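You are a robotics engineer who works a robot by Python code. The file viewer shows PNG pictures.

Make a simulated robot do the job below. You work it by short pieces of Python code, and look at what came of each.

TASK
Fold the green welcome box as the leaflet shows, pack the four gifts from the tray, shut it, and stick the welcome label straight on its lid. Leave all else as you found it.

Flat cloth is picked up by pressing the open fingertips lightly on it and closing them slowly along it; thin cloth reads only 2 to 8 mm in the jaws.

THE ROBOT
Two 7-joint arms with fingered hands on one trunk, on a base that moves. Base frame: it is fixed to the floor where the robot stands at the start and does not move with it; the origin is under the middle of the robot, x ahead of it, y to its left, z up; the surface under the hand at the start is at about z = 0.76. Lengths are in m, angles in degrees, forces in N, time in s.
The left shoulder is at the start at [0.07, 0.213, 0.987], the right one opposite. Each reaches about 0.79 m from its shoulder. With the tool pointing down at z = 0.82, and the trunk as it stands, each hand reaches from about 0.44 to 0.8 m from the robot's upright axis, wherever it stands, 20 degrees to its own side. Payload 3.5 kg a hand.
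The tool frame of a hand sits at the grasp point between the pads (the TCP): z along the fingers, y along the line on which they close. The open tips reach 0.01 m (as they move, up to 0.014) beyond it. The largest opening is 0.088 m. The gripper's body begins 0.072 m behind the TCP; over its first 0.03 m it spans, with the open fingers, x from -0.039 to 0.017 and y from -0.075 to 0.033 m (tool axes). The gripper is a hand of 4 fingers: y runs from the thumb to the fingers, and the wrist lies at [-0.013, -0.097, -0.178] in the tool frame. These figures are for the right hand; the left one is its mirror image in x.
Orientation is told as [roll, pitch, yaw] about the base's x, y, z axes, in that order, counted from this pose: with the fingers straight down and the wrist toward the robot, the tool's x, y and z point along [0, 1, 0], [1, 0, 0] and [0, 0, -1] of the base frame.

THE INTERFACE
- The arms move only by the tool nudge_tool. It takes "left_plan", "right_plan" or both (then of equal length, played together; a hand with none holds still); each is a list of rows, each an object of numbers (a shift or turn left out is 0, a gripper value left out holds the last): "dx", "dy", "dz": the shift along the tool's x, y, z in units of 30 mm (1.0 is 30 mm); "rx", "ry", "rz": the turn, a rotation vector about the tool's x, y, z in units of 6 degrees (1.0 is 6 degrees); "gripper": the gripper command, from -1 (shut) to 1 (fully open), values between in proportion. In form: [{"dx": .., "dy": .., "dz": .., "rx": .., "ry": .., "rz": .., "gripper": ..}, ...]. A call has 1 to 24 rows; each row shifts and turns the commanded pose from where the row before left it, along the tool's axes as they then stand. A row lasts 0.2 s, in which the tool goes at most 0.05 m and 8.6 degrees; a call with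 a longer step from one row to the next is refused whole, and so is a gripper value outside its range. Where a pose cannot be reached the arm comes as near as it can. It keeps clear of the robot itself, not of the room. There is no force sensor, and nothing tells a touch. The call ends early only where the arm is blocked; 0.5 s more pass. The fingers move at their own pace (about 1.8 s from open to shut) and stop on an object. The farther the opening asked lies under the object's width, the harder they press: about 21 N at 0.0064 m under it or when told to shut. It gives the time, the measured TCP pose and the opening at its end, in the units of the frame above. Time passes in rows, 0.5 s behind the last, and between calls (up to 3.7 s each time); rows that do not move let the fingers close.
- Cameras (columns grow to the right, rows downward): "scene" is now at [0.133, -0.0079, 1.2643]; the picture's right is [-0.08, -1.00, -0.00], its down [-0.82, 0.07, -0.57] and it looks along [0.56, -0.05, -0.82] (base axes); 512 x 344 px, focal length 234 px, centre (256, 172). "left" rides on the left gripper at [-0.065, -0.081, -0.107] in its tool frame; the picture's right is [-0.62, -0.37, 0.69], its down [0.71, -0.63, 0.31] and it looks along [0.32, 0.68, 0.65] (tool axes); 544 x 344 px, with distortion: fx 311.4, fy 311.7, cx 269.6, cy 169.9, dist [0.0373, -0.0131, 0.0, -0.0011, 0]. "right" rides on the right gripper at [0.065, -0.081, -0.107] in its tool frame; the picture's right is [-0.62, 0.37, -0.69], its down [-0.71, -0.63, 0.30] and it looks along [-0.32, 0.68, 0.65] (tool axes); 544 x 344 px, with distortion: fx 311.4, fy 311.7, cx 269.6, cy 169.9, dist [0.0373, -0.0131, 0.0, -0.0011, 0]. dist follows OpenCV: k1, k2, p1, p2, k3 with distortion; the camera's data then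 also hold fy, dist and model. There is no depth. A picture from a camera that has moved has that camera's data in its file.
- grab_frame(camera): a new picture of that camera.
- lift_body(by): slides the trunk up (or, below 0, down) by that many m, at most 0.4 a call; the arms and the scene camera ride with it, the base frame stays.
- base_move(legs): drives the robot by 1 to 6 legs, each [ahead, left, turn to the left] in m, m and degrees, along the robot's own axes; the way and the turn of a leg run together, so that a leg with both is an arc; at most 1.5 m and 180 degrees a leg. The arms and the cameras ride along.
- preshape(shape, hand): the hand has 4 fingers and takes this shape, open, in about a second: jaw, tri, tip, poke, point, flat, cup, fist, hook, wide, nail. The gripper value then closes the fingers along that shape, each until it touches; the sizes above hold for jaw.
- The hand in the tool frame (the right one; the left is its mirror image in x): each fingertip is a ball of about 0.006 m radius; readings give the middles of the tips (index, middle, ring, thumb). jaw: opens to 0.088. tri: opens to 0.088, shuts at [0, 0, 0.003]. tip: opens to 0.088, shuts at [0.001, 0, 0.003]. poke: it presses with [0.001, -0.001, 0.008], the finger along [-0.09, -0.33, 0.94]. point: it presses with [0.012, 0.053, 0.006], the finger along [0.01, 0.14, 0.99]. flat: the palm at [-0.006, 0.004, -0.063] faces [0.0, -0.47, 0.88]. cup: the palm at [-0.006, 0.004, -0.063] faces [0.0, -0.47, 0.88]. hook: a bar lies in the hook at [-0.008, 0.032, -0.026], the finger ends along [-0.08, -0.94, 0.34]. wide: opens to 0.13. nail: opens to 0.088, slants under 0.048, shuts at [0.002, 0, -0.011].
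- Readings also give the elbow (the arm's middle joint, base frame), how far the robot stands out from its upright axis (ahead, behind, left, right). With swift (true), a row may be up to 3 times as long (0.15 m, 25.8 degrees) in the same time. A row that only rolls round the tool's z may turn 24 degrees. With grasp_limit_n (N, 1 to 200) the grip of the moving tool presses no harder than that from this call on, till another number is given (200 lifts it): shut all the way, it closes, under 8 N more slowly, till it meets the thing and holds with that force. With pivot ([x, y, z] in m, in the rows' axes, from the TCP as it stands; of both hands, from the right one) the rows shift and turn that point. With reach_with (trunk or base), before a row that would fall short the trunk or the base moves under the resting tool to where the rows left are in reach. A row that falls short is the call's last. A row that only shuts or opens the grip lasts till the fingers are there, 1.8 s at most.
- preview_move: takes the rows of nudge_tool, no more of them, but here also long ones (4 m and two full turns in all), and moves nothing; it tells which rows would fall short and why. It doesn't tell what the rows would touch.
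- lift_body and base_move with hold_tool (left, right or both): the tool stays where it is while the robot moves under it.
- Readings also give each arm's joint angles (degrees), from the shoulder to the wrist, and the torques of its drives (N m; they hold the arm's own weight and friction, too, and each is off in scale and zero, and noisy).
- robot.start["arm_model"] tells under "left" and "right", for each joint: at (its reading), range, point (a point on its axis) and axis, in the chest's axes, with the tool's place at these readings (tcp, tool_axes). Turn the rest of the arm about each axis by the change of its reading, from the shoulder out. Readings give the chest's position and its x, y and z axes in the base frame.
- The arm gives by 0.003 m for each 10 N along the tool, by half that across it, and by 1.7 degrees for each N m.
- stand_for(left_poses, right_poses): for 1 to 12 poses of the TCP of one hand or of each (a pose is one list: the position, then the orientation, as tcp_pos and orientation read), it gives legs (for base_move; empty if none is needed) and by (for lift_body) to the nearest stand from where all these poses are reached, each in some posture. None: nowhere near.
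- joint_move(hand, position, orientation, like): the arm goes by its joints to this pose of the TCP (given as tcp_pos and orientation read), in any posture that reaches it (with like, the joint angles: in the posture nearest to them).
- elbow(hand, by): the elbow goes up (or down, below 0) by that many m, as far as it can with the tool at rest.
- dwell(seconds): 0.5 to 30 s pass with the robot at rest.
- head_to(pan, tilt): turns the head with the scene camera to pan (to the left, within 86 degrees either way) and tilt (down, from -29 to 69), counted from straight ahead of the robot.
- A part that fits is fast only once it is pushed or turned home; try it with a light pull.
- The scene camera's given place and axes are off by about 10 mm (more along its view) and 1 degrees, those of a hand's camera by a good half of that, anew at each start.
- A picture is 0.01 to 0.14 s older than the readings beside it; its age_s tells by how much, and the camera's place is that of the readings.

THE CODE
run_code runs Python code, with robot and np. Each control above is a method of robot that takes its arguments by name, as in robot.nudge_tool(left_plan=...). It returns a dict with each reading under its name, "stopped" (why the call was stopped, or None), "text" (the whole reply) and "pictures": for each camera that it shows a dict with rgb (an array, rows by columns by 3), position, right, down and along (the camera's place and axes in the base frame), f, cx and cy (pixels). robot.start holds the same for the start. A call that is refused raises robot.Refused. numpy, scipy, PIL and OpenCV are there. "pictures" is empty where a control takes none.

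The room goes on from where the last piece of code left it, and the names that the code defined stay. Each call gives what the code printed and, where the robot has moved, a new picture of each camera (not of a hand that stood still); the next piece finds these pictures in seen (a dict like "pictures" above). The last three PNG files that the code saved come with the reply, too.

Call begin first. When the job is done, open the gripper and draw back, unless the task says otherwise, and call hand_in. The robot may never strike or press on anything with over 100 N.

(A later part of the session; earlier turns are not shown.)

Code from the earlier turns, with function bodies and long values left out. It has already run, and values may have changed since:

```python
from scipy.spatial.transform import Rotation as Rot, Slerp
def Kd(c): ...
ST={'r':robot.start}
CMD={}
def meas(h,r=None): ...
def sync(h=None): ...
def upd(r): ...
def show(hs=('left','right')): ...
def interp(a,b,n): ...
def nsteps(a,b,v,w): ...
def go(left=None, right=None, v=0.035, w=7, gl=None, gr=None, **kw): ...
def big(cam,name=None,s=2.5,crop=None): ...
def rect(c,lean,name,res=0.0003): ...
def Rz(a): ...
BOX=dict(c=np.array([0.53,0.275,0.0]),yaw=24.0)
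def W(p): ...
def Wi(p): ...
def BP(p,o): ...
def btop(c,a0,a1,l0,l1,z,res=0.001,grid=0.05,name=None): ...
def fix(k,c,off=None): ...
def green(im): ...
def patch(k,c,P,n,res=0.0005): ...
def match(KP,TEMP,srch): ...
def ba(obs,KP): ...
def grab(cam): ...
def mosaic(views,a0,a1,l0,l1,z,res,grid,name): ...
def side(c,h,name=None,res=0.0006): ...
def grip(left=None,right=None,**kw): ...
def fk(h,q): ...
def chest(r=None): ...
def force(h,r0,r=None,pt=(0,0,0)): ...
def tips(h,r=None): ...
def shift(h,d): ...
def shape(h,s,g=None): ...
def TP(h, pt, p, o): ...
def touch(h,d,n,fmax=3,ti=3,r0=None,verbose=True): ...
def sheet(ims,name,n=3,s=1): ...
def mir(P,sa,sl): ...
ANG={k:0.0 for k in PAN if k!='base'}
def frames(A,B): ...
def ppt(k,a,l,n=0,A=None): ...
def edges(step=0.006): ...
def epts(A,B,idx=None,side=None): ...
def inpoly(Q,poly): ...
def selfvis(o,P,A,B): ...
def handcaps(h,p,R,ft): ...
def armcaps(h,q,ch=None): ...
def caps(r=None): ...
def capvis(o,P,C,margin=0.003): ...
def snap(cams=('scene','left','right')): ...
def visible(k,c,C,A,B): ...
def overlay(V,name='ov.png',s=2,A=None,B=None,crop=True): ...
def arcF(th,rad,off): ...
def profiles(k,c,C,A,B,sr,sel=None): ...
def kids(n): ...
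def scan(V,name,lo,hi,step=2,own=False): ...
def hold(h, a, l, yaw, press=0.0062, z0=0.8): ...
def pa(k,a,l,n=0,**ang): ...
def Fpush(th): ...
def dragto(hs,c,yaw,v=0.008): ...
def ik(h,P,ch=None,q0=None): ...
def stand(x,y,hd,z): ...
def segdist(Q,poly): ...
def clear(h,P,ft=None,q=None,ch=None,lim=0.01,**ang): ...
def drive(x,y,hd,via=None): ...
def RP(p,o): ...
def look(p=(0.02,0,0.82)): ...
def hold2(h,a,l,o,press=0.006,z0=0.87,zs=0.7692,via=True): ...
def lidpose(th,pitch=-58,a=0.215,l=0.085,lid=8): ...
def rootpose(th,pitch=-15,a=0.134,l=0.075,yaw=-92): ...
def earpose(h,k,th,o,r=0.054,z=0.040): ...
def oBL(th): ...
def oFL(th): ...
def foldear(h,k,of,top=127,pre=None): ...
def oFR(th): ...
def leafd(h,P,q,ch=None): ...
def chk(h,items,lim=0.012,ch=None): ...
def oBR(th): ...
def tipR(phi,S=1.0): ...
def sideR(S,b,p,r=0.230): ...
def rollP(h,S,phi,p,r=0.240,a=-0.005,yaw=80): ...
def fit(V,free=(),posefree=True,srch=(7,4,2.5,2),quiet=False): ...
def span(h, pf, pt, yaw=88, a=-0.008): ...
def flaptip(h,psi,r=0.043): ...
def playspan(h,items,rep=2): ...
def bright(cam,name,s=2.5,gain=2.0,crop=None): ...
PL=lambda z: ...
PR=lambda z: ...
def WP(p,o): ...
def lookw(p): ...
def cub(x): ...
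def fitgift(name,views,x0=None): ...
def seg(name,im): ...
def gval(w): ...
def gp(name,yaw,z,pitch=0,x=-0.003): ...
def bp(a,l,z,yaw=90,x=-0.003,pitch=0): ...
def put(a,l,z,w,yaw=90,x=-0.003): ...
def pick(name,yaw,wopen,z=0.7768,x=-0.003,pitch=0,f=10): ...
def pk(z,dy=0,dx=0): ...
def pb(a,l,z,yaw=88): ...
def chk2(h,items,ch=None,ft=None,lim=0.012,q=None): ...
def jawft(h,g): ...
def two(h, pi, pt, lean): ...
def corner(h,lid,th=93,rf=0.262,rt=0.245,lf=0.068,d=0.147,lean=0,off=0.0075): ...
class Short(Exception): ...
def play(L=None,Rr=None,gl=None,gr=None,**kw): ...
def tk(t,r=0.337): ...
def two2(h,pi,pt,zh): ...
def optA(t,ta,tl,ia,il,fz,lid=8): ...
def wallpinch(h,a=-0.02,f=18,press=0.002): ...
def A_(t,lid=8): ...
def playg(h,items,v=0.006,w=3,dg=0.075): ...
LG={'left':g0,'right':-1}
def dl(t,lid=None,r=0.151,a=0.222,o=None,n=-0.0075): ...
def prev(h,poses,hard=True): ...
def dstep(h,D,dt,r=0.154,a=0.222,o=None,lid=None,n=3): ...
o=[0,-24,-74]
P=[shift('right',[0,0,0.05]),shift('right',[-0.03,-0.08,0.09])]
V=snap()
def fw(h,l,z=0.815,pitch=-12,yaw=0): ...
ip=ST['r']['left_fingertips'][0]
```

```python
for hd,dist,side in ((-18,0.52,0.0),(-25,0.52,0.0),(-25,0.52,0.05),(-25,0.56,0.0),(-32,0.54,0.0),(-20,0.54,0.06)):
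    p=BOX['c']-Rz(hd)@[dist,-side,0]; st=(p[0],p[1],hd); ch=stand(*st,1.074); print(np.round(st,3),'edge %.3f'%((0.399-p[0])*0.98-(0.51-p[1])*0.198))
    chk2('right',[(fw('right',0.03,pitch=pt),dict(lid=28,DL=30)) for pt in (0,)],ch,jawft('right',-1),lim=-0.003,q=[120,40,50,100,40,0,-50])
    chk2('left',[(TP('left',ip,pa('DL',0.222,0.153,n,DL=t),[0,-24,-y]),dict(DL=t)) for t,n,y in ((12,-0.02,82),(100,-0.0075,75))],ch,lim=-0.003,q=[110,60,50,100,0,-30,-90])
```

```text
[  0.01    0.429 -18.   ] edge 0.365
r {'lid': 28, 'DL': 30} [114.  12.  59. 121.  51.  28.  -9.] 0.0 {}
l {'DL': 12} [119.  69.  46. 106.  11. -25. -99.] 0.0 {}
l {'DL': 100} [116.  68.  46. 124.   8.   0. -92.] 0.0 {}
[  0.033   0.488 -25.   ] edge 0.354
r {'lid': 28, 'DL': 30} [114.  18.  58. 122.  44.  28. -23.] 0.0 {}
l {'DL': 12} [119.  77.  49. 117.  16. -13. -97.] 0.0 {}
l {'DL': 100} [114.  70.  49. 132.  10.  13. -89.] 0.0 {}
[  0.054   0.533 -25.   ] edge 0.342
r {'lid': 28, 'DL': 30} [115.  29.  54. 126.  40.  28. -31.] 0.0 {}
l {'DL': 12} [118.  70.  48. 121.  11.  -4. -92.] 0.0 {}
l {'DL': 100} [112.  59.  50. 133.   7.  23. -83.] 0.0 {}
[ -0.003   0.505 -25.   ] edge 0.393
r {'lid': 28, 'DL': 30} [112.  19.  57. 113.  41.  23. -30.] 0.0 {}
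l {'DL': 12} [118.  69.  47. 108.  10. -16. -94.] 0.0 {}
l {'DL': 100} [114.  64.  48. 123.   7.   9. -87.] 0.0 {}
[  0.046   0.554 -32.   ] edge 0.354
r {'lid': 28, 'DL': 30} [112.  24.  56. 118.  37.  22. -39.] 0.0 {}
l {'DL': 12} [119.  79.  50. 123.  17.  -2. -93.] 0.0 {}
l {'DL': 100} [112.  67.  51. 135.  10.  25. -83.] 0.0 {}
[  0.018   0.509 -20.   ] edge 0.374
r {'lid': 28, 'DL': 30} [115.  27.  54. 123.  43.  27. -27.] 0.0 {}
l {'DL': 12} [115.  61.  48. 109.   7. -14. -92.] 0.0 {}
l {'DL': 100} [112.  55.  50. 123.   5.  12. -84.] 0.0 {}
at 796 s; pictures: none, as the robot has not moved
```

```python
go(right=RP([0.42,-0.2,0.92],[0,0,60]),left=RP([0.42,0.28,0.96],[0,-24,-55]))
drive(0.0,0.51,-22); look((0.03,0,0.86))
V=snap(); fit(V,['lid','B','tuck','DL','DR','F'])
P=[fw('right',0.0,0.90,0,15),fw('right',0.035,0.86,0),fw('right',0.035,0.815,0)]; prev('right',P)
go(right=P[:2],v=0.025); go(right=P[2],v=0.01); print(tips('right').round(4))
grip(right=-1,grasp_limit_n=200); r0=ST['r']; go(right=shift('right',[0,0,-0.004]),v=0.002); print(ST['r']['right_finger_gap'],force('right',r0).round(1),tips('right').round(4))
V=snap(); fit(V,['lid','B','F']); show(('right',))
```

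```text
[-0.0038, 0.515, -21.7]
moved a,l mm [-1.9 -0.2] dyaw -0.3 box [0.5026 0.2678] 4.1 {'lid': 12.3, 'B': 89.4, 'tuck': 64.8, 'DL': 12.7, 'DR': -1.6, 'F': 86.9} n 1239 med 0.23
[[-0.0527  0.041   0.8122]
 [-0.0526  0.0263  0.8112]
 [-0.0513  0.0132  0.8151]
 [-0.1012  0.0351  0.813 ]]
0.0001 [-1.   0.1  4.2] [[-0.0739  0.0412  0.8117]
 [-0.0728  0.0263  0.8116]
 [-0.073   0.0121  0.8137]
 [-0.0821  0.0351  0.8128]]
moved a,l mm [-1.8 -1. ] dyaw -0.4 box [0.5009 0.2668] 3.8 {'lid': 12.8, 'B': 88.8, 'F': 86.2} n 903 med 0.22
right p [0.4237 0.2978 0.8144] o [-0.2, -0.3, 4.4] gap 0.0001 err [0.0009 0.0006 0.0034] rerr [-0.2 -0.3  0.3] q [113.7, 23.2, 55.2, 117.9, 41.1, 25.3, -28.9]
at 807 s; pictures: scene, right, left
```

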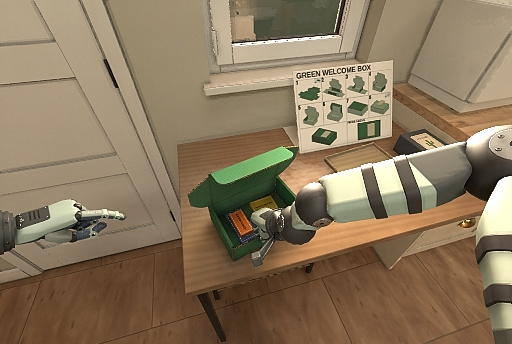

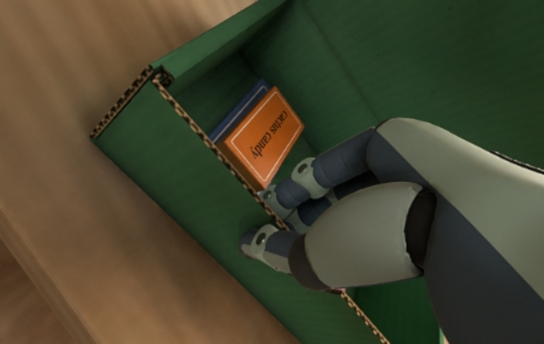

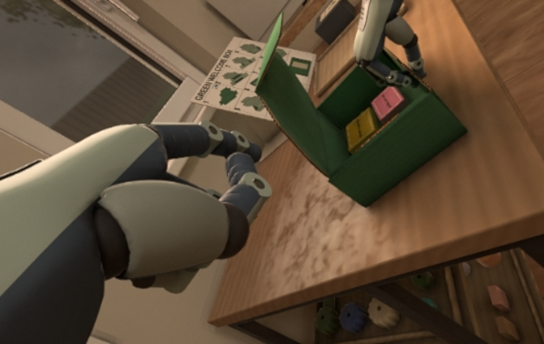

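```python
ip=ST['r']['left_fingertips'][0]; od=[0,-22,-82]
p_st=pa('DL',0.212,0.152,-0.02)
path=[TP('left',ip,p_st+[0,0.05,0],od),TP('left',ip,p_st,od)]; prev('left',path); go(left=path,v=0.02)
V=dstep('left','DL',22,r=0.153,a=0.212,lid=ANG['lid']+10,o=od)
V=dstep('left','DL',22,r=0.153,a=0.212,o=od)
overlay(V,'ov.png'); show(('right',))
```

```text
moved a,l mm [2.5 0.5] dyaw 0.0 box [0.5034 0.2674] 3.8 {'lid': 22.0, 'B': 90.1, 'DL': 31.9} n 727 med 0.21
   tip [0.0294 0.1483 0.8859] [0.0304 0.1498 0.8873]
moved a,l mm [ 0.5 -0.2] dyaw 0.2 box [0.5038 0.2673] 4.0 {'lid': 23.7, 'B': 91.3, 'DL': 42.2} n 715 med 0.19
   tip [0.0201 0.1441 0.8832] [0.0193 0.1457 0.8819]
right p [0.4236 0.2976 0.814 ] o [-0.2, -0.3, 4.4] gap 0.0001 err [0.0008 0.0004 0.003 ] rerr [-0.2 -0.3  0.3] q [113.7, 23.3, 55.1, 118.0, 41.1, 25.3, -28.9]
at 815 s; pictures: scene, left
```

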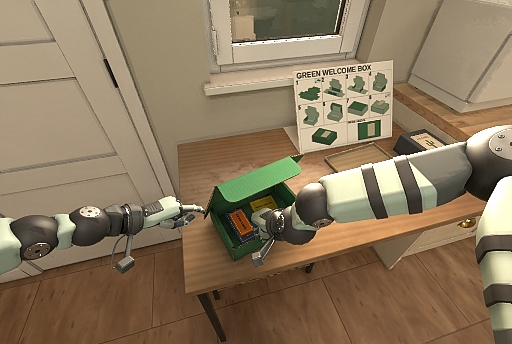

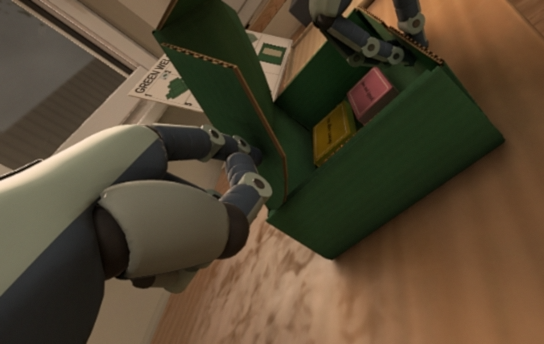

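```python
V=dstep('left','DL',22,r=0.153,a=0.214,lid=19,o=[0,-22,-78])
V=dstep('left','DL',22,r=0.153,a=0.216,lid=14,o=[0,-22,-75])
overlay(V,'ov.png'); show(('right',))
```

```text
moved a,l mm [-0.2 -0.1] dyaw 0.0 box [0.5036 0.2671] 4.0 {'lid': 18.1, 'B': 92.3, 'DL': 64.7} n 726 med 0.22
   tip [0.0075 0.1327 0.8842] [0.0091 0.1326 0.8831]
moved a,l mm [-2.4 -0. ] dyaw -0.1 box [0.5012 0.2669] 3.9 {'lid': 17.1, 'B': 89.4, 'DL': 86.4} n 695 med 0.27
   tip [0.0112 0.119  0.8886] [0.0089 0.1159 0.8871]
right p [0.4242 0.2974 0.814 ] o [-0.2, -0.3, 4.4] gap 0.0001 err [0.0014 0.0002 0.003 ] rerr [-0.2 -0.3  0.3] q [113.8, 23.3, 55.2, 117.9, 41.1, 25.2, -28.9]
at 818 s; pictures: scene, left
```

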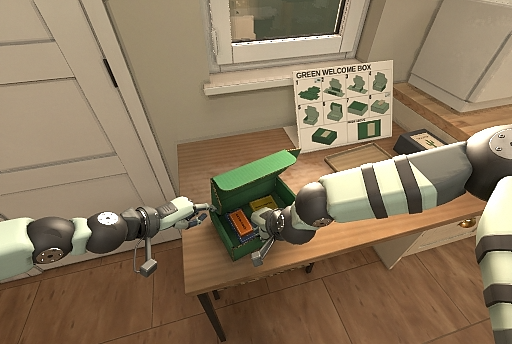

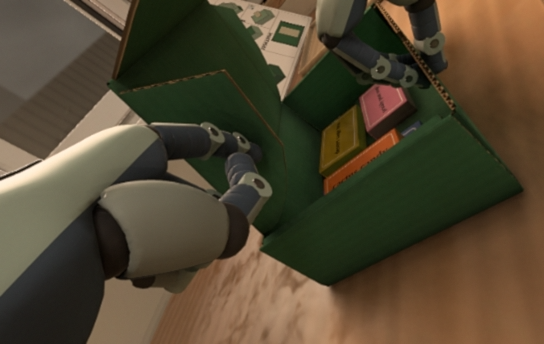

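```python
V=dstep('left','DL',20,r=0.153,a=0.218,lid=13,o=[0,-22,-72]); overlay(V,'ov.png')
```

```text
moved a,l mm [0.7 1. ] dyaw -0.2 box [0.5018 0.268 ] 3.8 {'lid': 14.0, 'B': 89.0, 'DL': 110.7} n 722 med 0.20
   tip [0.009  0.097  0.8945] [0.0124 0.0957 0.8929]
at 820 s; pictures: scene, left
```

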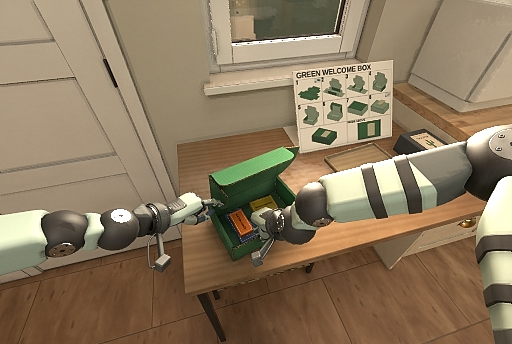

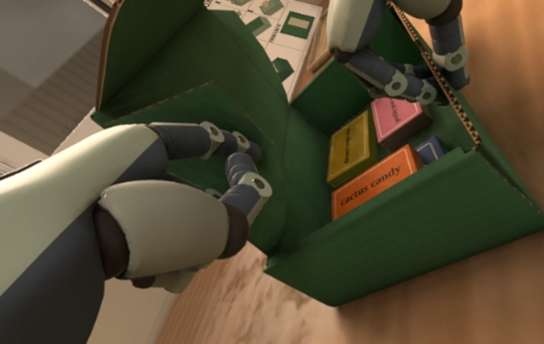

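```python
ip=ST['r']['left_fingertips'][0]; o=[0,-22,-72]
P=[TP('left',ip,pa('DL',0.218,0.153,-0.0075,DL=t),o) for t in (95,80,65,55)]+[TP('left',ip,[-0.01,0.24,0.93],o)]
prev('left',P); go(left=P,v=0.012)
V=snap(); ANG.update(DL=74); fit(V,['lid','B','DL','tuck'])
go(right=shift('right',[0,0,0.0035]),v=0.002)
c0=BOX['c'].copy(); p0,R0=CMD['right']
P=[(c0+[0.004*k/4,0,0]+Rz(-16*k/4)@(p0-c0),Rz(-16*k/4)@R0) for k in range(1,5)]
prev('right',P); go(right=P,v=0.005,w=2)
BOX.update(c=c0+[0.004,0,0],yaw=BOX['yaw']-14); V=snap(); fit(V,['lid','B','DL','tuck','F']); overlay(V,'ov.png')
```

```text
moved a,l mm [-0.5 -0.8] dyaw -0.3 box [0.5014 0.2672] 3.5 {'lid': 12.4, 'B': 88.8, 'DL': 71.7, 'tuck': 66.2} n 798 med 0.21
moved a,l mm [-0.3  0.1] dyaw -2.2 box [0.5051 0.2673] -12.7 {'lid': 13.5, 'B': 87.8, 'DL': 70.9, 'tuck': 65.4, 'F': 86.4} n 656 med 0.19
at 828 s; pictures: scene, right, left
```

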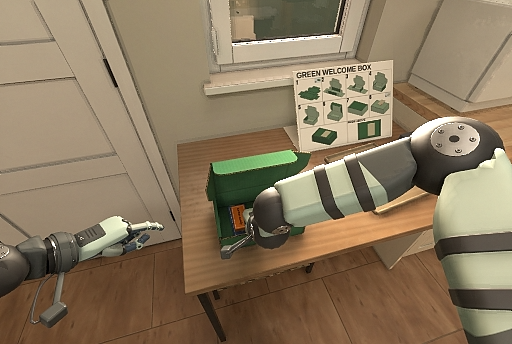

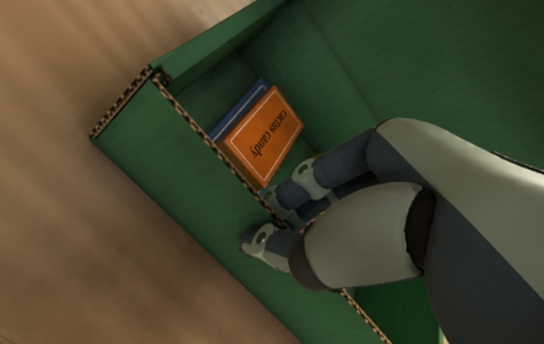

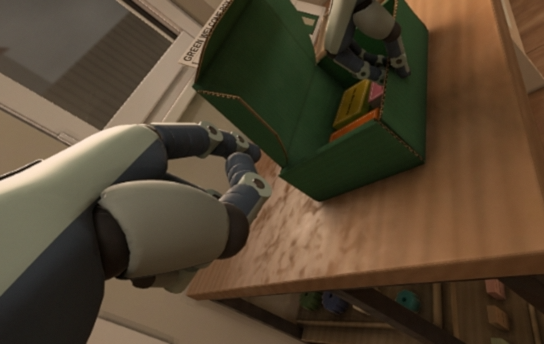

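```python
grip(right=-0.2,grasp_limit_n=200)
P=[shift('right',[0,0,0.05]),shift('right',[-0.03,-0.03,0.09])]; prev('right',P); go(right=P,v=0.015)
go(right=RP([0.42,-0.22,0.95],[0,-15,50]),left=RP([0.42,0.24,0.95],[0,-15,-45]))
shape('left','jaw',-0.2); shape('right','point')
drive(-0.033,0.098,13); look((0.03,0,0.86))
V=snap(); fit(V,['lid','B','tuck','DL','DR','F'])
P=[fw('left',0.0,0.90,0,-15),fw('left',-0.035,0.86,0),fw('left',-0.035,0.815,0)]; prev('left',P)
go(left=P[:2],v=0.025); go(left=P[2],v=0.01); print(tips('left').round(4))
grip(left=-1,grasp_limit_n=200); r0=ST['r']; go(left=shift('left',[0,0,-0.004]),v=0.002); print(ST['r']['left_finger_gap'],force('left',r0).round(1),tips('left').round(4))
V=snap(); fit(V,['lid','B','F','DR']); show()
```

```text
[-0.0286, 0.0943, 12.5]
moved a,l mm [1.9 0.8] dyaw 0.6 box [0.5072 0.2677] -12.1 {'lid': 13.1, 'B': 88.7, 'tuck': 65.8, 'DL': 71.3, 'DR': 2.2, 'F': 85.2} n 1396 med 0.16
[[-0.0616 -0.0463  0.8122]
 [-0.0632 -0.0321  0.8112]
 [-0.064  -0.0186  0.8157]
 [-0.1103 -0.0447  0.8119]]
0.0043 [-3. -0.  9.] [[-0.0787 -0.0438  0.8083]
 [-0.078  -0.0343  0.8114]
 [-0.0796 -0.0202  0.812 ]
 [-0.089  -0.0416  0.8108]]
moved a,l mm [-3.6  1.8] dyaw -0.8 box [0.504  0.2702] -12.9 {'lid': 12.5, 'B': 89.1, 'F': 85.6, 'DR': 2.4} n 948 med 0.17
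left p [0.4141 0.243  0.8121] o [1.3, -0.7, -12.1] gap 0.0043 err [-0.0099 -0.0067  0.0011] rerr [ 1.1 -1.   0. ] q [116.3, 21.5, 52.1, 120.1, 40.9, 27.2, -24.5]
right p [ 0.4219 -0.0304  0.9505] o [-0.9, -15.3, 67.3] gap 0.0 err [ 0.     -0.0033 -0.0001] rerr [0.3 0.1 0.2] q [133.3, 85.2, 62.1, 129.8, 45.8, -15.9, -88.1]
at 851 s; pictures: scene, right, left
```

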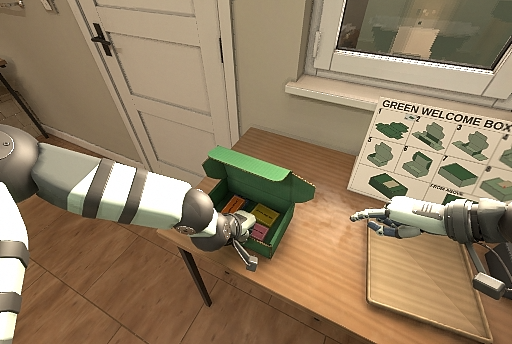

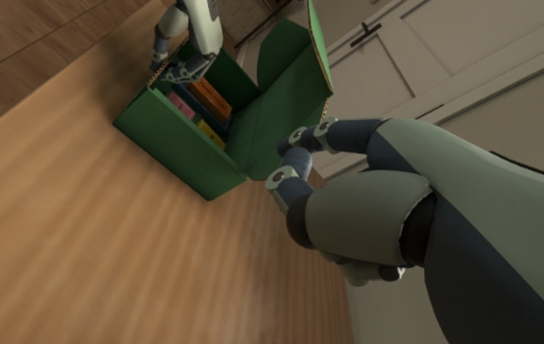

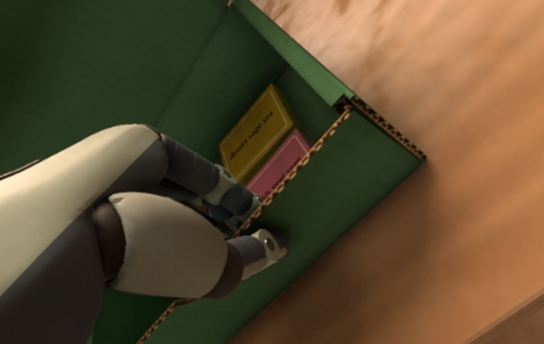

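```python
grip(left=-1); sync(); print(ST['r']['left_finger_gap'],tips('left').round(4))
go(left=shift('left',[0,0,-0.001]),v=0.002)
V=snap(); fit(V,['lid','B','F','DR'])
ip=ST['r']['right_fingertips'][0]; od=[0,-22,84]; print(ip)
p_st=pa('DR',0.212,-0.152,-0.022)
path=[TP('right',ip,p_st+[0,-0.06,0.01],od),TP('right',ip,p_st,od)]; prev('right',path); go(right=path,v=0.02); print(tips('right')[0],p_st); show()
V=dstep('right','DR',24,r=0.153,a=0.212,lid=ANG['lid']+10,o=od)
V=dstep('right','DR',22,r=0.153,a=0.212,o=od)
overlay(V,'ov.png')
```

```text
0.0043 [[-0.0745 -0.0466  0.8082]
 [-0.0739 -0.0371  0.8113]
 [-0.0757 -0.023   0.8119]
 [-0.0852 -0.0459  0.8109]]
moved a,l mm [-1.  -1.6] dyaw 0.1 box [0.5028 0.2689] -12.8 {'lid': 12.9, 'B': 88.6, 'F': 85.2, 'DR': 2.9} n 948 med 0.19
[0.012, 0.0524, -0.0005]
[ 0.088  -0.1581  0.9004] [ 0.0811 -0.153   0.902 ]
left p [0.4134 0.2435 0.8118] o [1.1, -0.7, -12.2] gap 0.0046 err [-0.0007  0.0004  0.0008] rerr [-0.2  0.  -0.1] q [116.3, 21.6, 52.1, 120.2, 40.8, 27.2, -24.6]
right p [0.553  0.0451 0.8808] o [-0.4, -22.0, 71.1] gap 0.0 err [ 0.0055 -0.0065 -0.0015] rerr [-0.1 -0.4 -0.2] q [109.1, 57.4, 55.8, 97.5, 11.2, -20.9, -94.1]
moved a,l mm [1.4 2.2] dyaw 0.6 box [0.5046 0.2707] -12.2 {'lid': 17.8, 'B': 90.9, 'DR': 13.7} n 993 med 0.21
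   tip [ 0.0414 -0.1565  0.8881] [ 0.0469 -0.1534  0.8946]
moved a,l mm [-0.3  0.2] dyaw 0.2 box [0.5044 0.2709] -12.0 {'lid': 20.8, 'B': 89.8, 'DR': 16.0} n 897 med 0.19
   tip [ 0.0394 -0.1537  0.8878] [ 0.0443 -0.1532  0.893 ]
at 860 s; pictures: scene, right
```

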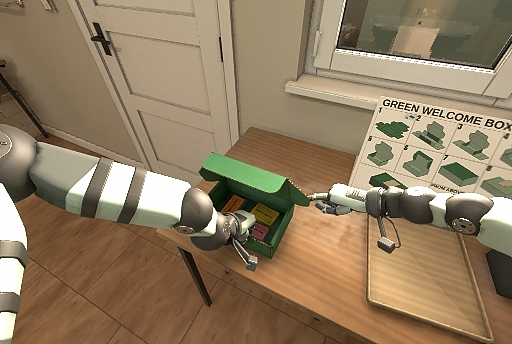

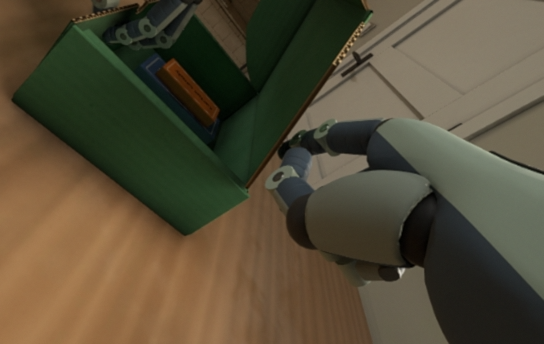

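```python
print(ST['r']['robot x, y, heading']); show(); sync()
V=dstep('right','DR',22,r=0.153,a=0.212,lid=ANG['lid']+3,o=od)
V=dstep('right','DR',22,r=0.153,a=0.212,o=od)
overlay(V,'ov.png'); show()
```

```text
[-0.0286, 0.0942, 12.5]
left p [0.4132 0.2434 0.8116] o [1.2, -0.6, -12.2] gap 0.0043 err [-0.0009  0.0003  0.0006] rerr [-0.1  0.1 -0.1] q [116.6, 21.7, 52.2, 120.3, 41.0, 26.9, -24.4]
right p [0.5089 0.0635 0.8679] o [-0.6, -22.5, 71.4] gap 0.0809 err [ 0.0071 -0.005  -0.0014] rerr [ 0.3 -0.7 -0.6] q [108.6, 60.4, 55.7, 108.9, 10.8, -11.7, -94.4]
moved a,l mm [-1.1  0.3] dyaw -0.5 box [0.5034 0.2715] -12.5 {'lid': 18.8, 'B': 93.1, 'DR': 31.8} n 810 med 0.20
   tip [ 0.0274 -0.1463  0.8846] [ 0.0272 -0.1498  0.8875]
moved a,l mm [-1.   0.5] dyaw 0.3 box [0.5026 0.2722] -12.3 {'lid': 21.3, 'B': 91.4, 'DR': 53.4} n 745 med 0.20
   tip [ 0.0156 -0.138   0.8844] [ 0.0146 -0.1398  0.8812]
left p [0.4126 0.2433 0.8117] o [1.2, -0.6, -12.1] gap 0.0044 err [-0.0006 -0.0001  0.0001] rerr [ 0.  -0.   0.1] q [116.6, 21.7, 52.1, 120.4, 41.1, 26.9, -24.4]
right p [0.4876 0.0843 0.8654] o [0.0, -22.2, 71.2] gap 0.0809 err [0.0025 0.0018 0.0025] rerr [ 0.2 -0.1 -0.3] q [108.6, 59.1, 55.5, 113.3, 10.3, -6.8, -92.4]
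at 864 s; pictures: scene, right
```

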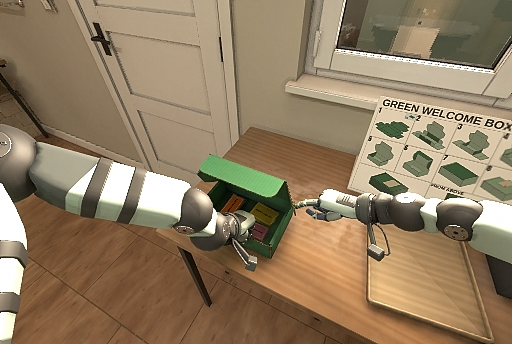

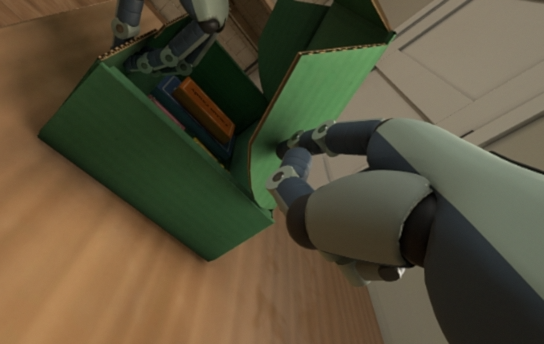

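```python
V=dstep('right','DR',20,r=0.153,a=0.215,lid=17,o=[0,-22,80])
V=dstep('right','DR',18,r=0.153,a=0.217,lid=14,o=[0,-22,76])
if ANG['DR']<98: V=dstep('right','DR',105-ANG['DR'],r=0.153,a=0.218,lid=13,o=[0,-22,73])
overlay(V,'ov.png'); show()
```

```text
moved a,l mm [3.3 0.3] dyaw -0.4 box [0.5058 0.2717] -12.7 {'lid': 15.1, 'B': 93.0, 'DR': 77.3} n 865 med 0.22
   tip [ 0.005  -0.1227  0.8866] [ 0.0055 -0.1233  0.885 ]
moved a,l mm [-1.8  1.4] dyaw 1.3 box [0.5044 0.2735] -11.4 {'lid': 10.5, 'B': 93.1, 'DR': 96.8} n 797 med 0.19
   tip [ 0.0051 -0.1074  0.8868] [ 0.0062 -0.1073  0.8911]
moved a,l mm [-1.1 -1.1] dyaw 0.4 box [0.5031 0.2726] -11.0 {'lid': 8.6, 'B': 92.1, 'DR': 109.7} n 851 med 0.19
   tip [ 0.0035 -0.0972  0.8893] [ 0.0111 -0.0965  0.8954]
left p [0.4139 0.2454 0.8115] o [1.3, -0.7, -12.0] gap 0.0043 err [ 0.0007  0.002  -0.0001] rerr [ 0.1 -0.1  0.2] q [115.2, 22.2, 52.9, 120.0, 41.7, 27.8, -25.1]
right p [0.4801 0.1266 0.8701] o [-0.1, -21.2, 61.9] gap 0.0001 err [0.0027 0.0023 0.0012] rerr [-0.7  0.3  0.3] q [105.9, 52.6, 60.2, 118.8, 13.2, 12.2, -82.2]
at 869 s; pictures: scene, right
```

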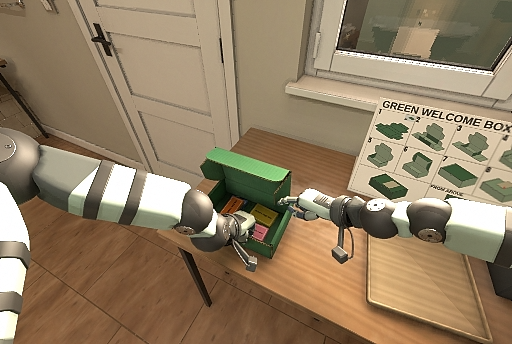

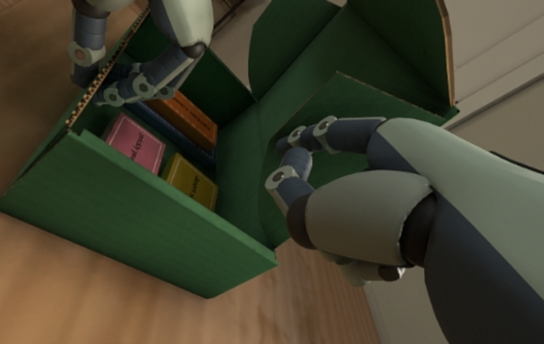

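```python
ip=ST['r']['right_fingertips'][0]; o=[0,-22,73]
P=[TP('right',ip,pa('DR',0.218,-0.153,-0.0075,DR=t,lid=10),o) for t in (95,80,65,55)]+[TP('right',ip,[-0.0,-0.22,0.94],o)]
prev('right',P); go(right=P,v=0.012)
go(left=shift('left',[0,0,0.002]),v=0.002); go(left=shift('left',[0.015,0,0]),v=0.004)
grip(left=-0.2,grasp_limit_n=200)
P=[shift('left',[0,0,0.05]),shift('left',[-0.03,0.03,0.09])]; prev('left',P); go(left=P,v=0.015)
BOX['c']=W([0.015,0,0])*[1,1,0]; ANG.update(DR=71,B=88,lid=13)
V=snap(); fit(V,['lid','B','tuck','DL','DR','F'])
go(right=RP([0.42,-0.24,0.97],[0,-15,55]),left=RP([0.40,0.24,0.97],[0,-15,-50])); shape('right','jaw',0.3); show()
```

```text
moved a,l mm [-4.4 -2.2] dyaw 1.1 box [0.5131 0.2684] -9.9 {'lid': 8.9, 'B': 90.4, 'tuck': 65.4, 'DL': 73.2, 'DR': 72.6, 'F': 86.2} n 1061 med 0.18
left p [0.3244 0.4243 0.9667] o [-1.4, -14.9, -37.1] gap 0.0354 err [ 0.0144  0.0092 -0.0033] rerr [-1.   0.9  0. ] q [149.4, 87.2, 50.4, 127.1, 50.5, -19.1, -85.7]
right p [ 0.4281 -0.0439  0.973 ] o [0.4, -14.6, 67.8] gap 0.0574 err [-0.0053  0.0053  0.003 ] rerr [-0.2  0.5  0.4] q [135.1, 84.4, 64.9, 124.9, 50.1, -22.8, -88.8]
at 882 s; pictures: scene, right, left
```

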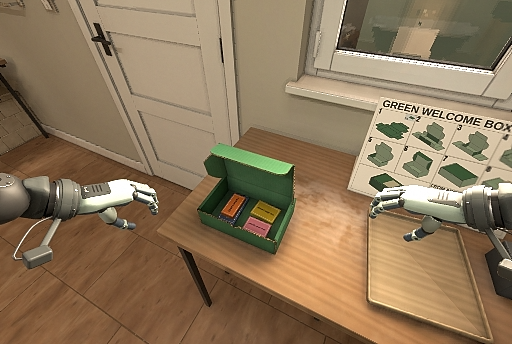

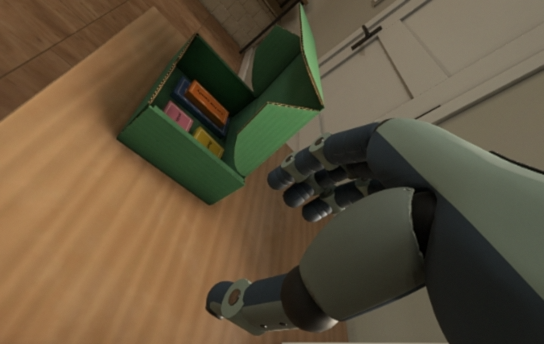

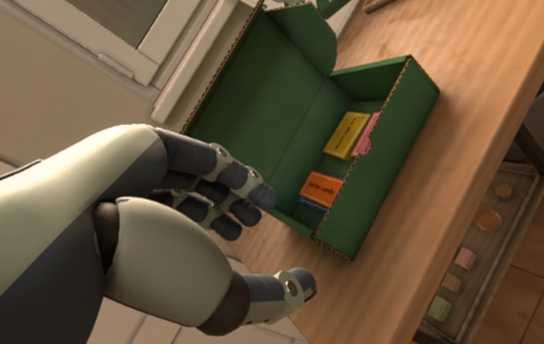

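```python
def settle():
    upd(robot.dwell(seconds=0.8)); sync()
drive(0.04,0.351,-10); look((0.02,0,0.86)); settle()
V=snap(); fit(V,['lid','B','tuck','DL','DR','F'])
def lean_(): return ANG['lid']+ANG['B']-90
def cn(h,ln,th=98,sh=0.0,off=0.0075):
    return corner(h,ln+90-ANG['B'],th=th,rf=0.266-sh,rt=0.247-sh,lf=0.066,d=0.147,lean=-22,off=off)
for h in ('left','right'):
    q=None
    for ln,th,sh,off in ((lean_(),60,0,0.02),(lean_(),98,0,0.0075),(30,98,0.004,0.0075),(58,98,0.01,0.0075)):
        P,g=cn(h,ln,th,sh,off); print(round(g,2),end=' '); q=chk2(h,[(P,dict(lid=ln+90-ANG['B'],DL=max(th,72),DR=max(th,72)))],None,jawft(h,g),q=q)
```

```text
[0.0369, 0.3508, -10.0]
moved a,l mm [-0.1 -1.6] dyaw -0.1 box [0.5126 0.2669] -10.0 {'lid': 9.1, 'B': 90.0, 'tuck': 67.0, 'DL': 68.0, 'DR': 73.0, 'F': 85.9} n 1315 med 0.19
0.71 l {'lid': 9, 'DL': 72, 'DR': 72} [110.  49.  65.  94.  20. -30. -68.] 0.0 {'DL': ('t2', 7)}
0.26 l {'lid': 9, 'DL': 98, 'DR': 98} [109.  56.  66. 109.  15.  -9. -61.] 0.0 {'lid': ('i2', 0), 'DL': ('t2', -1), 'tuck': ('i2', 3)}
0.26 l {'lid': 30, 'DL': 98, 'DR': 98} [ 97.  62.  64. 112.  -4. -16. -78.] 0.0 {'lid': ('i2', 0), 'DL': ('t2', -1), 'tuck': ('i1', 10)}
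0.26 l {'lid': 58, 'DL': 98, 'DR': 98} [ 79.  52.  69.  89. -21. -54. -84.] 0.0 {'eFL': ('t2', 9), 'SL': ('t2', 8), 'TL': ('t2', 6), 'IL': ('t2', 6), 'lid': ('i2', 0), 'DL': ('t2', -1)}
0.71 r {'lid': 9, 'DL': 72, 'DR': 72} [105.  51.  73.  94.  26. -30. -72.] 0.0 {'DR': ('t2', 7)}
0.26 r {'lid': 9, 'DL': 98, 'DR': 98} [103.  58.  75. 109.  20.  -9. -64.] 0.0 {'lid': ('i2', 0), 'DR': ('t2', -1), 'tuck': ('i2', 3)}
0.26 r {'lid': 30, 'DL': 98, 'DR': 98} [ 91.  64.  73. 112.   0. -17. -79.] 0.0 {'lid': ('i2', 0), 'DR': ('t2', -1), 'tuck': ('i1', 10)}
0.26 r {'lid': 58, 'DL': 98, 'DR': 98} [ 76.  54.  75.  90. -14. -55. -88.] 0.0 {'eFR': ('t2', 9), 'SR': ('t2', 8), 'TR': ('t2', 6), 'IR': ('t2', 6), 'lid': ('i2', 0), 'DR': ('t2', -1)}
at 887 s; pictures: scene, right, left
```

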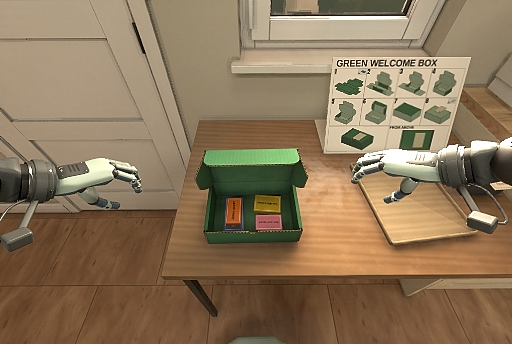

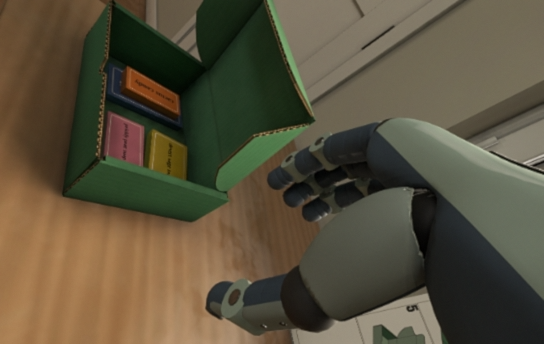

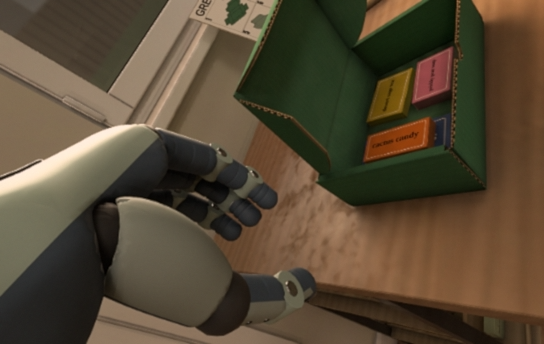

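```python
ANG['DL']=72
pre={h:cn(h,lean_(),60,0,0.02) for h in ('left','right')}
paths={}
for h in pre:
    P,g=pre[h]; s=1 if h=='left' else -1
    up=lambda d,e=(0,0,0):(P[0]-P[1][:,2]*d+Rz(BOX['yaw'])@np.array(e,float),P[1])
    paths[h]=[up(0.07,(-0.03,s*0.06,0.0)),up(0.06),up(0.03),P]
    chk2(h,[(p,{}) for p in paths[h]],None,jawft(h,g)); prev(h,paths[h])
grip(left=pre['left'][1],right=pre['right'][1],grasp_limit_n=200)
go(left=paths['left'][:2],right=paths['right'][:2],v=0.025); show(); settle()
go(left=paths['left'][2:],right=paths['right'][2:],v=0.012); show()
print(tips('left')[[0,3]].round(4),tips('right')[[0,3]].round(4),pa('lid',0.266,0.066,-0.02),pa('DL',0.247,0.147,-0.0075,DL=60))
V=snap(); fit(V,['lid','B','DL','DR'])
```

```text
l {} [123.  60.  61.  93.  29. -45. -72.] 0.0 {}
l {} [117.  50.  65.  90.  24. -39. -67.] 0.0 {}
l {} [114.  50.  65.  92.  21. -34. -67.] 0.0 {}
l {} [111.  49.  64.  94.  19. -31. -68.] 0.0 {'DL': ('t2', 7)}
r {} [118.  61.  70.  92.  36. -44. -77.] 0.0 {}
r {} [112.  51.  73.  89.  31. -38. -71.] 0.0 {}
r {} [109.  51.  73.  92.  28. -34. -71.] 0.0 {}
r {} [106.  51.  73.  94.  26. -30. -71.] 0.0 {'DR': ('t2', 8)}
left p [0.5808 0.3768 0.9967] o [-22.1, -17.0, -64.3] gap 0.0747 err [-0.0134 -0.0062  0.0009] rerr [ 1.3  0.8 -0.2] q [122.4, 48.5, 56.7, 92.1, 16.6, -40.7, -64.8]
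right p [0.5547 0.118  0.9959] o [24.3, -17.1, 35.8] gap 0.0759 err [ 0.0052 -0.0118  0.0001] rerr [ 1.1 -1.5 -0.4] q [116.6, 52.5, 66.2, 90.5, 25.2, -36.3, -65.7]
left p [0.585  0.3555 0.9429] o [-21.9, -18.2, -64.4] gap 0.0747 err [ 0.0033 -0.0019 -0.0002] rerr [ 0.3  0.1 -0.3] q [113.5, 47.0, 58.5, 92.6, 12.9, -34.6, -68.3]
right p [0.5483 0.1571 0.9436] o [24.6, -14.9, 36.3] gap 0.0759 err [ 0.0018 -0.0011  0.0005] rerr [0.1 0.5 0.2] q [110.0, 50.4, 67.3, 96.1, 23.0, -27.5, -65.4]
[[0.0784 0.0639 0.955 ]
 [0.0283 0.1311 0.9275]] [[ 0.0767 -0.0662  0.9545]
 [ 0.0271 -0.1326  0.9289]] [0.0743 0.066  0.9551] [0.0258 0.1327 0.9281]
moved a,l mm [-0.2  0. ] dyaw -0.1 box [0.5124 0.2669] -10.1 {'lid': 8.6, 'B': 90.3, 'DL': 69.8, 'DR': 71.7} n 1092 med 0.18
at 894 s; pictures: scene, right, left
```

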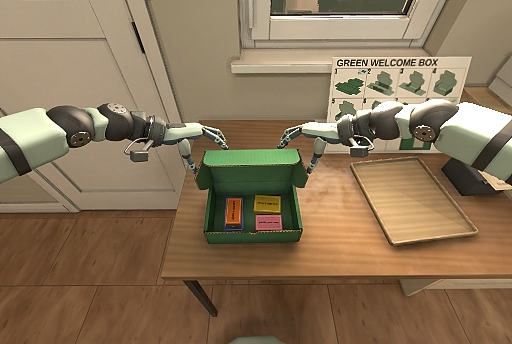

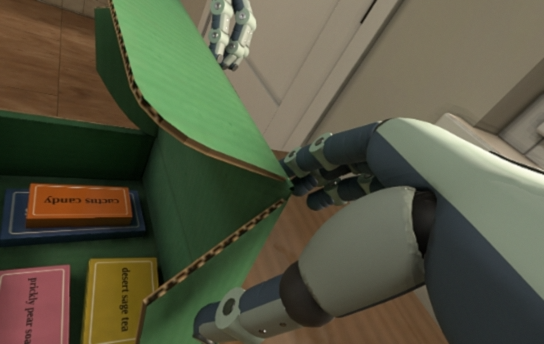

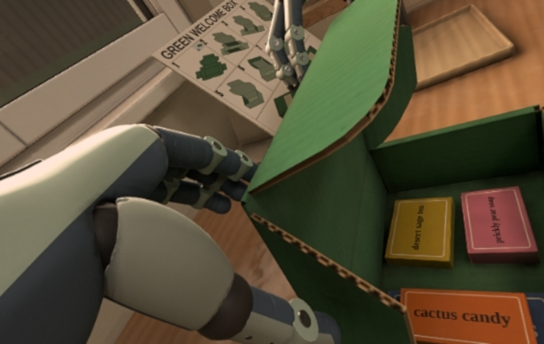

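```python
def errs():
    out=[]
    for h in ('left','right'):
        p,R=meas(h); pc,Rc=CMD[h]; out+=[((p-pc)@Rc*1000).round(1),np.degrees(Rot.from_matrix(Rc.T@R).as_rotvec()).round(1)]
    print(*out,ST['r']['robot x, y, heading'],chest()[0])
errs(); upd(robot.dwell(seconds=1)); errs(); sync()
a={h:CMD[h] for h in CMD}; b={h:(a[h][0]-a[h][1][:,2]*0.06,a[h][1]) for h in a}
go(left=b['left'],right=b['right'],v=0.015); errs(); upd(robot.dwell(seconds=1)); errs()
go(left=a['left'],right=a['right'],v=0.015); errs(); upd(robot.dwell(seconds=1)); errs()
```

```text
[2.2 3.1 0.2] [ 0.4 -0.   0.1] [-1.7  0.8 -1.1] [0.3 0.4 0. ] [0.0369, 0.3509, -10.0] [0.0415 0.3503 1.0721]
[2.2 3.1 0.2] [ 0.4 -0.   0.1] [-1.6  0.8 -1. ] [0.3 0.4 0. ] [0.0369, 0.3509, -10.0] [0.0415 0.3503 1.0721]
[-1.9 -1.4  1.7] [-0. -0.  0.] [ 2.6 -0.1  1.9] [-0.  -0.   0.1] [0.0369, 0.3509, -10.0] [0.0415 0.3503 1.0721]
[-1.9 -1.4  1.7] [-0. -0.  0.] [ 2.7 -0.2  1.9] [ 0.  0. -0.] [0.0369, 0.3509, -10.0] [0.0415 0.3503 1.0721]
[-0.6  0.8  1.1] [-0. -0.  0.] [0.8 0.5 0.8] [-0.  -0.   0.1] [0.0369, 0.3509, -10.0] [0.0415 0.3503 1.0721]
[-0.5  0.7  1. ] [-0. -0.  0.] [0.9 0.5 1. ] [ 0. -0. -0.] [0.0369, 0.3509, -10.0] [0.0415 0.3503 1.0721]
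at 901 s; pictures: scene
```

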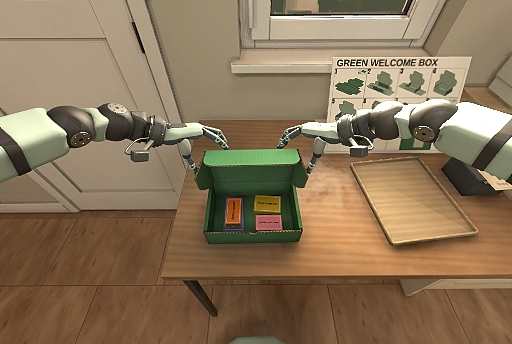

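```python
import re,ast
def pv(h,row):
    t=robot.preview_move(**{h+'_plan':[row]})['text']; m=re.search(r'\(base frame\): (\[\[.*\]\])',t); return np.array(ast.literal_eval(m.group(1)))
def intpose(h,d=6):
    f0=pv(h,{'dx':0.0}); A=np.c_[tuple((pv(h,{k:d})-pv(h,{k:-d})).mean(0)/(0.06*d) for k in ('dx','dy','dz'))]
    U,S,Vt=np.linalg.svd(A); R=U@Vt; ft=np.array(ST['r'][h+'_fingertips']); return (f0-ft@R.T).mean(0),R,S
for h in ('left','right'):
    p,R,S=intpose(h); pm,Rm=meas(h); print(h,S.round(3),((p-pm)@Rm*1000).round(1),np.degrees(Rot.from_matrix(Rm.T@R).as_rotvec()).round(2),np.degrees(Rot.from_matrix(R@Rm.T).as_rotvec()).round(2))
```

```text
left [1.001 1.    1.   ] [-1.  -0.8 -0.7] [-0.4   0.02  4.09] [-1.2  -1.89 -3.45]
right [1.    1.    0.999] [ 0.9 -0.3  0.9] [-0.02 -0.28  4.24] [-0.43  1.83 -3.81]
at 901 s; pictures: scene
```

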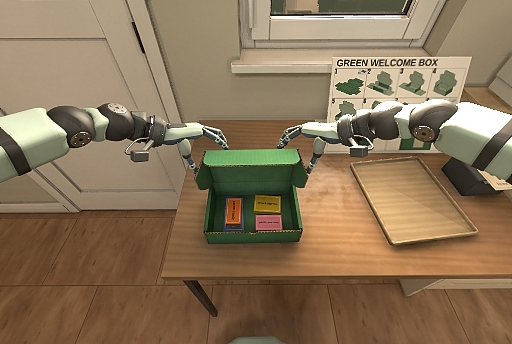

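```python
def kabsch(A,B):
    A=A-A.mean(0);B=B-B.mean(0); U,S,Vt=np.linalg.svd(B.T@A); D=np.diag([1,1,np.sign(np.linalg.det(U@Vt))]); return U@D@Vt
for h in ('left','right'):
    pm,Rm=meas(h); ft=np.array(ST['r'][h+'_fingertips']); f0=pv(h,{'dx':0.0})
    print(h,'tips resid mm (tool axes)',((f0-(pm+ft@Rm.T))@Rm*1000).round(1).tolist())
    for k in ('rx','ry'):
        # turn by 90 deg, then go 0.3 along z: shows the turn's axis
        def pv2(rows):
            t=robot.preview_move(**{h+'_plan':rows})['text']; m=re.search(r'\(base frame\): (\[\[.*\]\])',t); return np.array(ast.literal_eval(m.group(1)))
        d=(pv2([{k:15},{'dz':6}])-pv2([{k:15},{'dz':-6}])).mean(0)/0.36
        print('  ',k,'new z in tool axes',(d@Rm).round(3))
    for d in (1,3):
        print('  dx',d,((pv(h,{'dx':d})-pv(h,{'dx':-d})).mean(0)@Rm/(0.06*d)).round(3))
print(ST['r']['text'])
```

```text
left tips resid mm (tool axes) [[-4.4, -1.8, -0.3], [-3.7, 0.0, -1.2], [-4.0, 0.4, -1.0], [2.2, -0.0, -0.8]]
   rx new z in tool axes [ 0.071 -0.997  0.007]
   ry new z in tool axes [ 0.996  0.072 -0.001]
  dx 1 [0.999 0.071 0.003]
  dx 3 [ 0.998  0.072 -0.   ]
right tips resid mm (tool axes) [[-1.7, -0.6, 1.4], [-2.2, -0.6, 0.5], [-2.3, -1.7, 0.6], [3.5, -0.8, 0.7]]
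   rx new z in tool axes [ 0.074 -0.997  0.001]
   ry new z in tool axes [0.998 0.074 0.005]
  dx 1 [1.    0.074 0.005]
  dx 3 [0.999 0.075 0.004]
t: 900.9
left_tcp_pos: [0.5847, 0.3543, 0.9425]
left_orientation: [-21.9, -18.2, -64.4]
left_finger_gap: 0.0747
left_shape: jaw
left_fingertips: [[-0.005, 0.0438, 0.0026], [0.0091, 0.0425, 0.0031], [0.0227, 0.0444, 0.0002], [-0.0001, -0.0443, 0.0031]]
left_joint angles: [114.3, 46.7, 57.2, 92.8, 11.7, -34.6, -67.5]
left_joint torques: [11.7, -1.23, 8.67, -1.67, -0.84, -0.08, 0.01]
left_elbow: [0.3811, 0.7083, 1.1497]
right_tcp_pos: [0.548, 0.1585, 0.9432]
right_orientation: [24.6, -14.9, 36.3]
right_finger_gap: 0.0759
right_shape: jaw
right_fingertips: [[0.0045, 0.0432, 0.0036], [-0.009, 0.0438, 0.0032], [-0.023, 0.0438, 0.0], [0.0001, -0.0434, 0.0027]]
right_joint angles: [111.0, 50.1, 65.8, 96.3, 21.8, -27.6, -64.6]
right_joint torques: [13.83, -2.25, 6.89, -1.06, -1.11, -0.03, 0.09]
right_elbow: [0.2298, -0.1113, 1.1388]
trunk travel left (down, up): [-0.635, 0.205]
robot x, y, heading: [0.0369, 0.3509, -10.0]
stands out: [0.601, 0.265, 0.488, 0.497]
chest position: [0.0415, 0.3503, 1.0721]
chest axes: [[0.985, -0.1728, -0.0036], [0.1728, 0.985, 0.0], [0.0035, -0.0006, 1.0]]
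head pan, tilt: [0.1, 49.5]
at 901 s; pictures: scene
```

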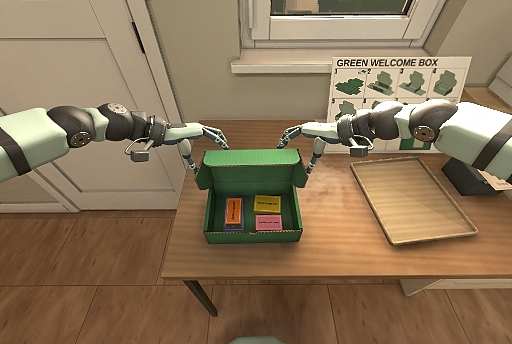

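```python
cp,cR=chest()
for h in ('left','right'):
    pm,Rm=meas(h); p,R,_,_=fk(h,ST['r'][h+'_joint angles']); R=cR@R; p=cp+cR@p
    print(h,'fk-meas',((p-pm)*1000).round(1),np.degrees(Rot.from_matrix(Rm.T@R).as_rotvec()).round(2))
    c=robot.grab_frame(camera=h)['pictures'][h]
    print('   cam in tool',((np.array(c['position'])-pm)@Rm).round(4),(np.array(c['right'])@Rm).round(3),(np.array(c['along'])@Rm).round(3))
```

```text
left fk-meas [-2.5  0.1  3.1] [-0.13 -0.02  4.23]
   cam in tool [-0.0601 -0.0844 -0.1079] [-0.592 -0.412  0.692] [0.274 0.705 0.654]
right fk-meas [-1.7  0.9  1.6] [-0.12 -0.21  4.06]
   cam in tool [ 0.0719 -0.0769 -0.1065] [-0.643  0.322 -0.695] [-0.375  0.659  0.652]
at 901 s; pictures: none, as the robot has not moved
```

```python
R0=np.array([[0,1,0],[1,0,0],[0,0,-1.]]).T
sync()
for h in ('left','right'):
    p,R,S=intpose(h); pm,Rm=meas(h); print(h,((p-pm)@Rm*1000).round(1),np.degrees(Rot.from_matrix(Rm.T@R).as_rotvec()).round(2)); CMD[h]=(p,R)
V=snap(); fit(V,['lid','B','DL','DR','tuck','F']); overlay(V,'ov.png')
print(tips('left')[[0,3]].round(4),tips('right')[[0,3]].round(4))
```

```text
left [-1.  -0.7 -0.7] [-0.4   0.03 -0.03]
right [ 0.9 -0.4  0.9] [-0.03 -0.27  0.11]
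moved a,l mm [0.1 0. ] dyaw 0.0 box [0.5125 0.267 ] -10.0 {'lid': 8.5, 'B': 90.5, 'DL': 69.0, 'DR': 72.3, 'tuck': 66.5, 'F': 85.7} n 1108 med 0.19
[[0.0756 0.0614 0.9557]
 [0.0308 0.1313 0.926 ]] [[ 0.0789 -0.0663  0.953 ]
 [ 0.0244 -0.1297  0.9297]]
at 901 s; pictures: scene
```

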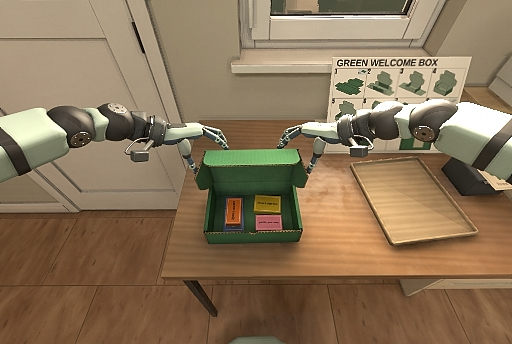

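View ov.png

```text
The path ov.png is not an absolute path, it should start with `/`. Maybe you meant /ov.png?
```

```python
ln0=lean_()
def both(items,v=0.006,w=3):
    # items: list of (lean,th,sh,off)
    L=[cn('left',*i) for i in items]; Rr=[cn('right',*i) for i in items]
    prev('left',[p for p,g in L]); prev('right',[p for p,g in Rr])
    PL=[];PR=[];G=[];a=CMD['left'];b=CMD['right']
    for (pl,gl),(pr,gr) in zip(L,Rr):
        n=max(nsteps(a,pl,v,w),nsteps(b,pr,v,w)); PL+=interp(a,pl,n); PR+=interp(b,pr,n); a,b=pl,pr
        if abs(gl-LG['left'])>=0.07: G+=[float(gl)]+[None]*(n-1); LG['left']=gl
        else: G+=[None]*n
    play(PL,PR,G,G)
LG['left']=pre['left'][1]
both([(ln0,64,0,0.016),(ln0,76,0,0.012),(ln0,88,0,0.009),(ln0,99,0,0.0075)])
V=snap(); ANG.update(DL=96,DR=96); fit(V,['lid','B','DL','DR']); overlay(V,'o1.png')
print(tips('left')[[0,3]].round(4),tips('right')[[0,3]].round(4),pa('lid',0.266,0.066,-0.0075),pa('DL',0.247,0.147,-0.0075))
```

```text
moved a,l mm [-2.5 -1.6] dyaw 0.4 box [0.5098 0.2658] -9.7 {'lid': 14.1, 'B': 86.6, 'DL': 94.2, 'DR': 97.0} n 817 med 0.23
[[0.0654 0.067  0.954 ]
 [0.0138 0.1128 0.9249]] [[ 0.0645 -0.0648  0.9541]
 [ 0.0136 -0.1089  0.9259]] [0.0625 0.066  0.9526] [0.0174 0.1099 0.9247]
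at 904 s; pictures: scene, right, left
```

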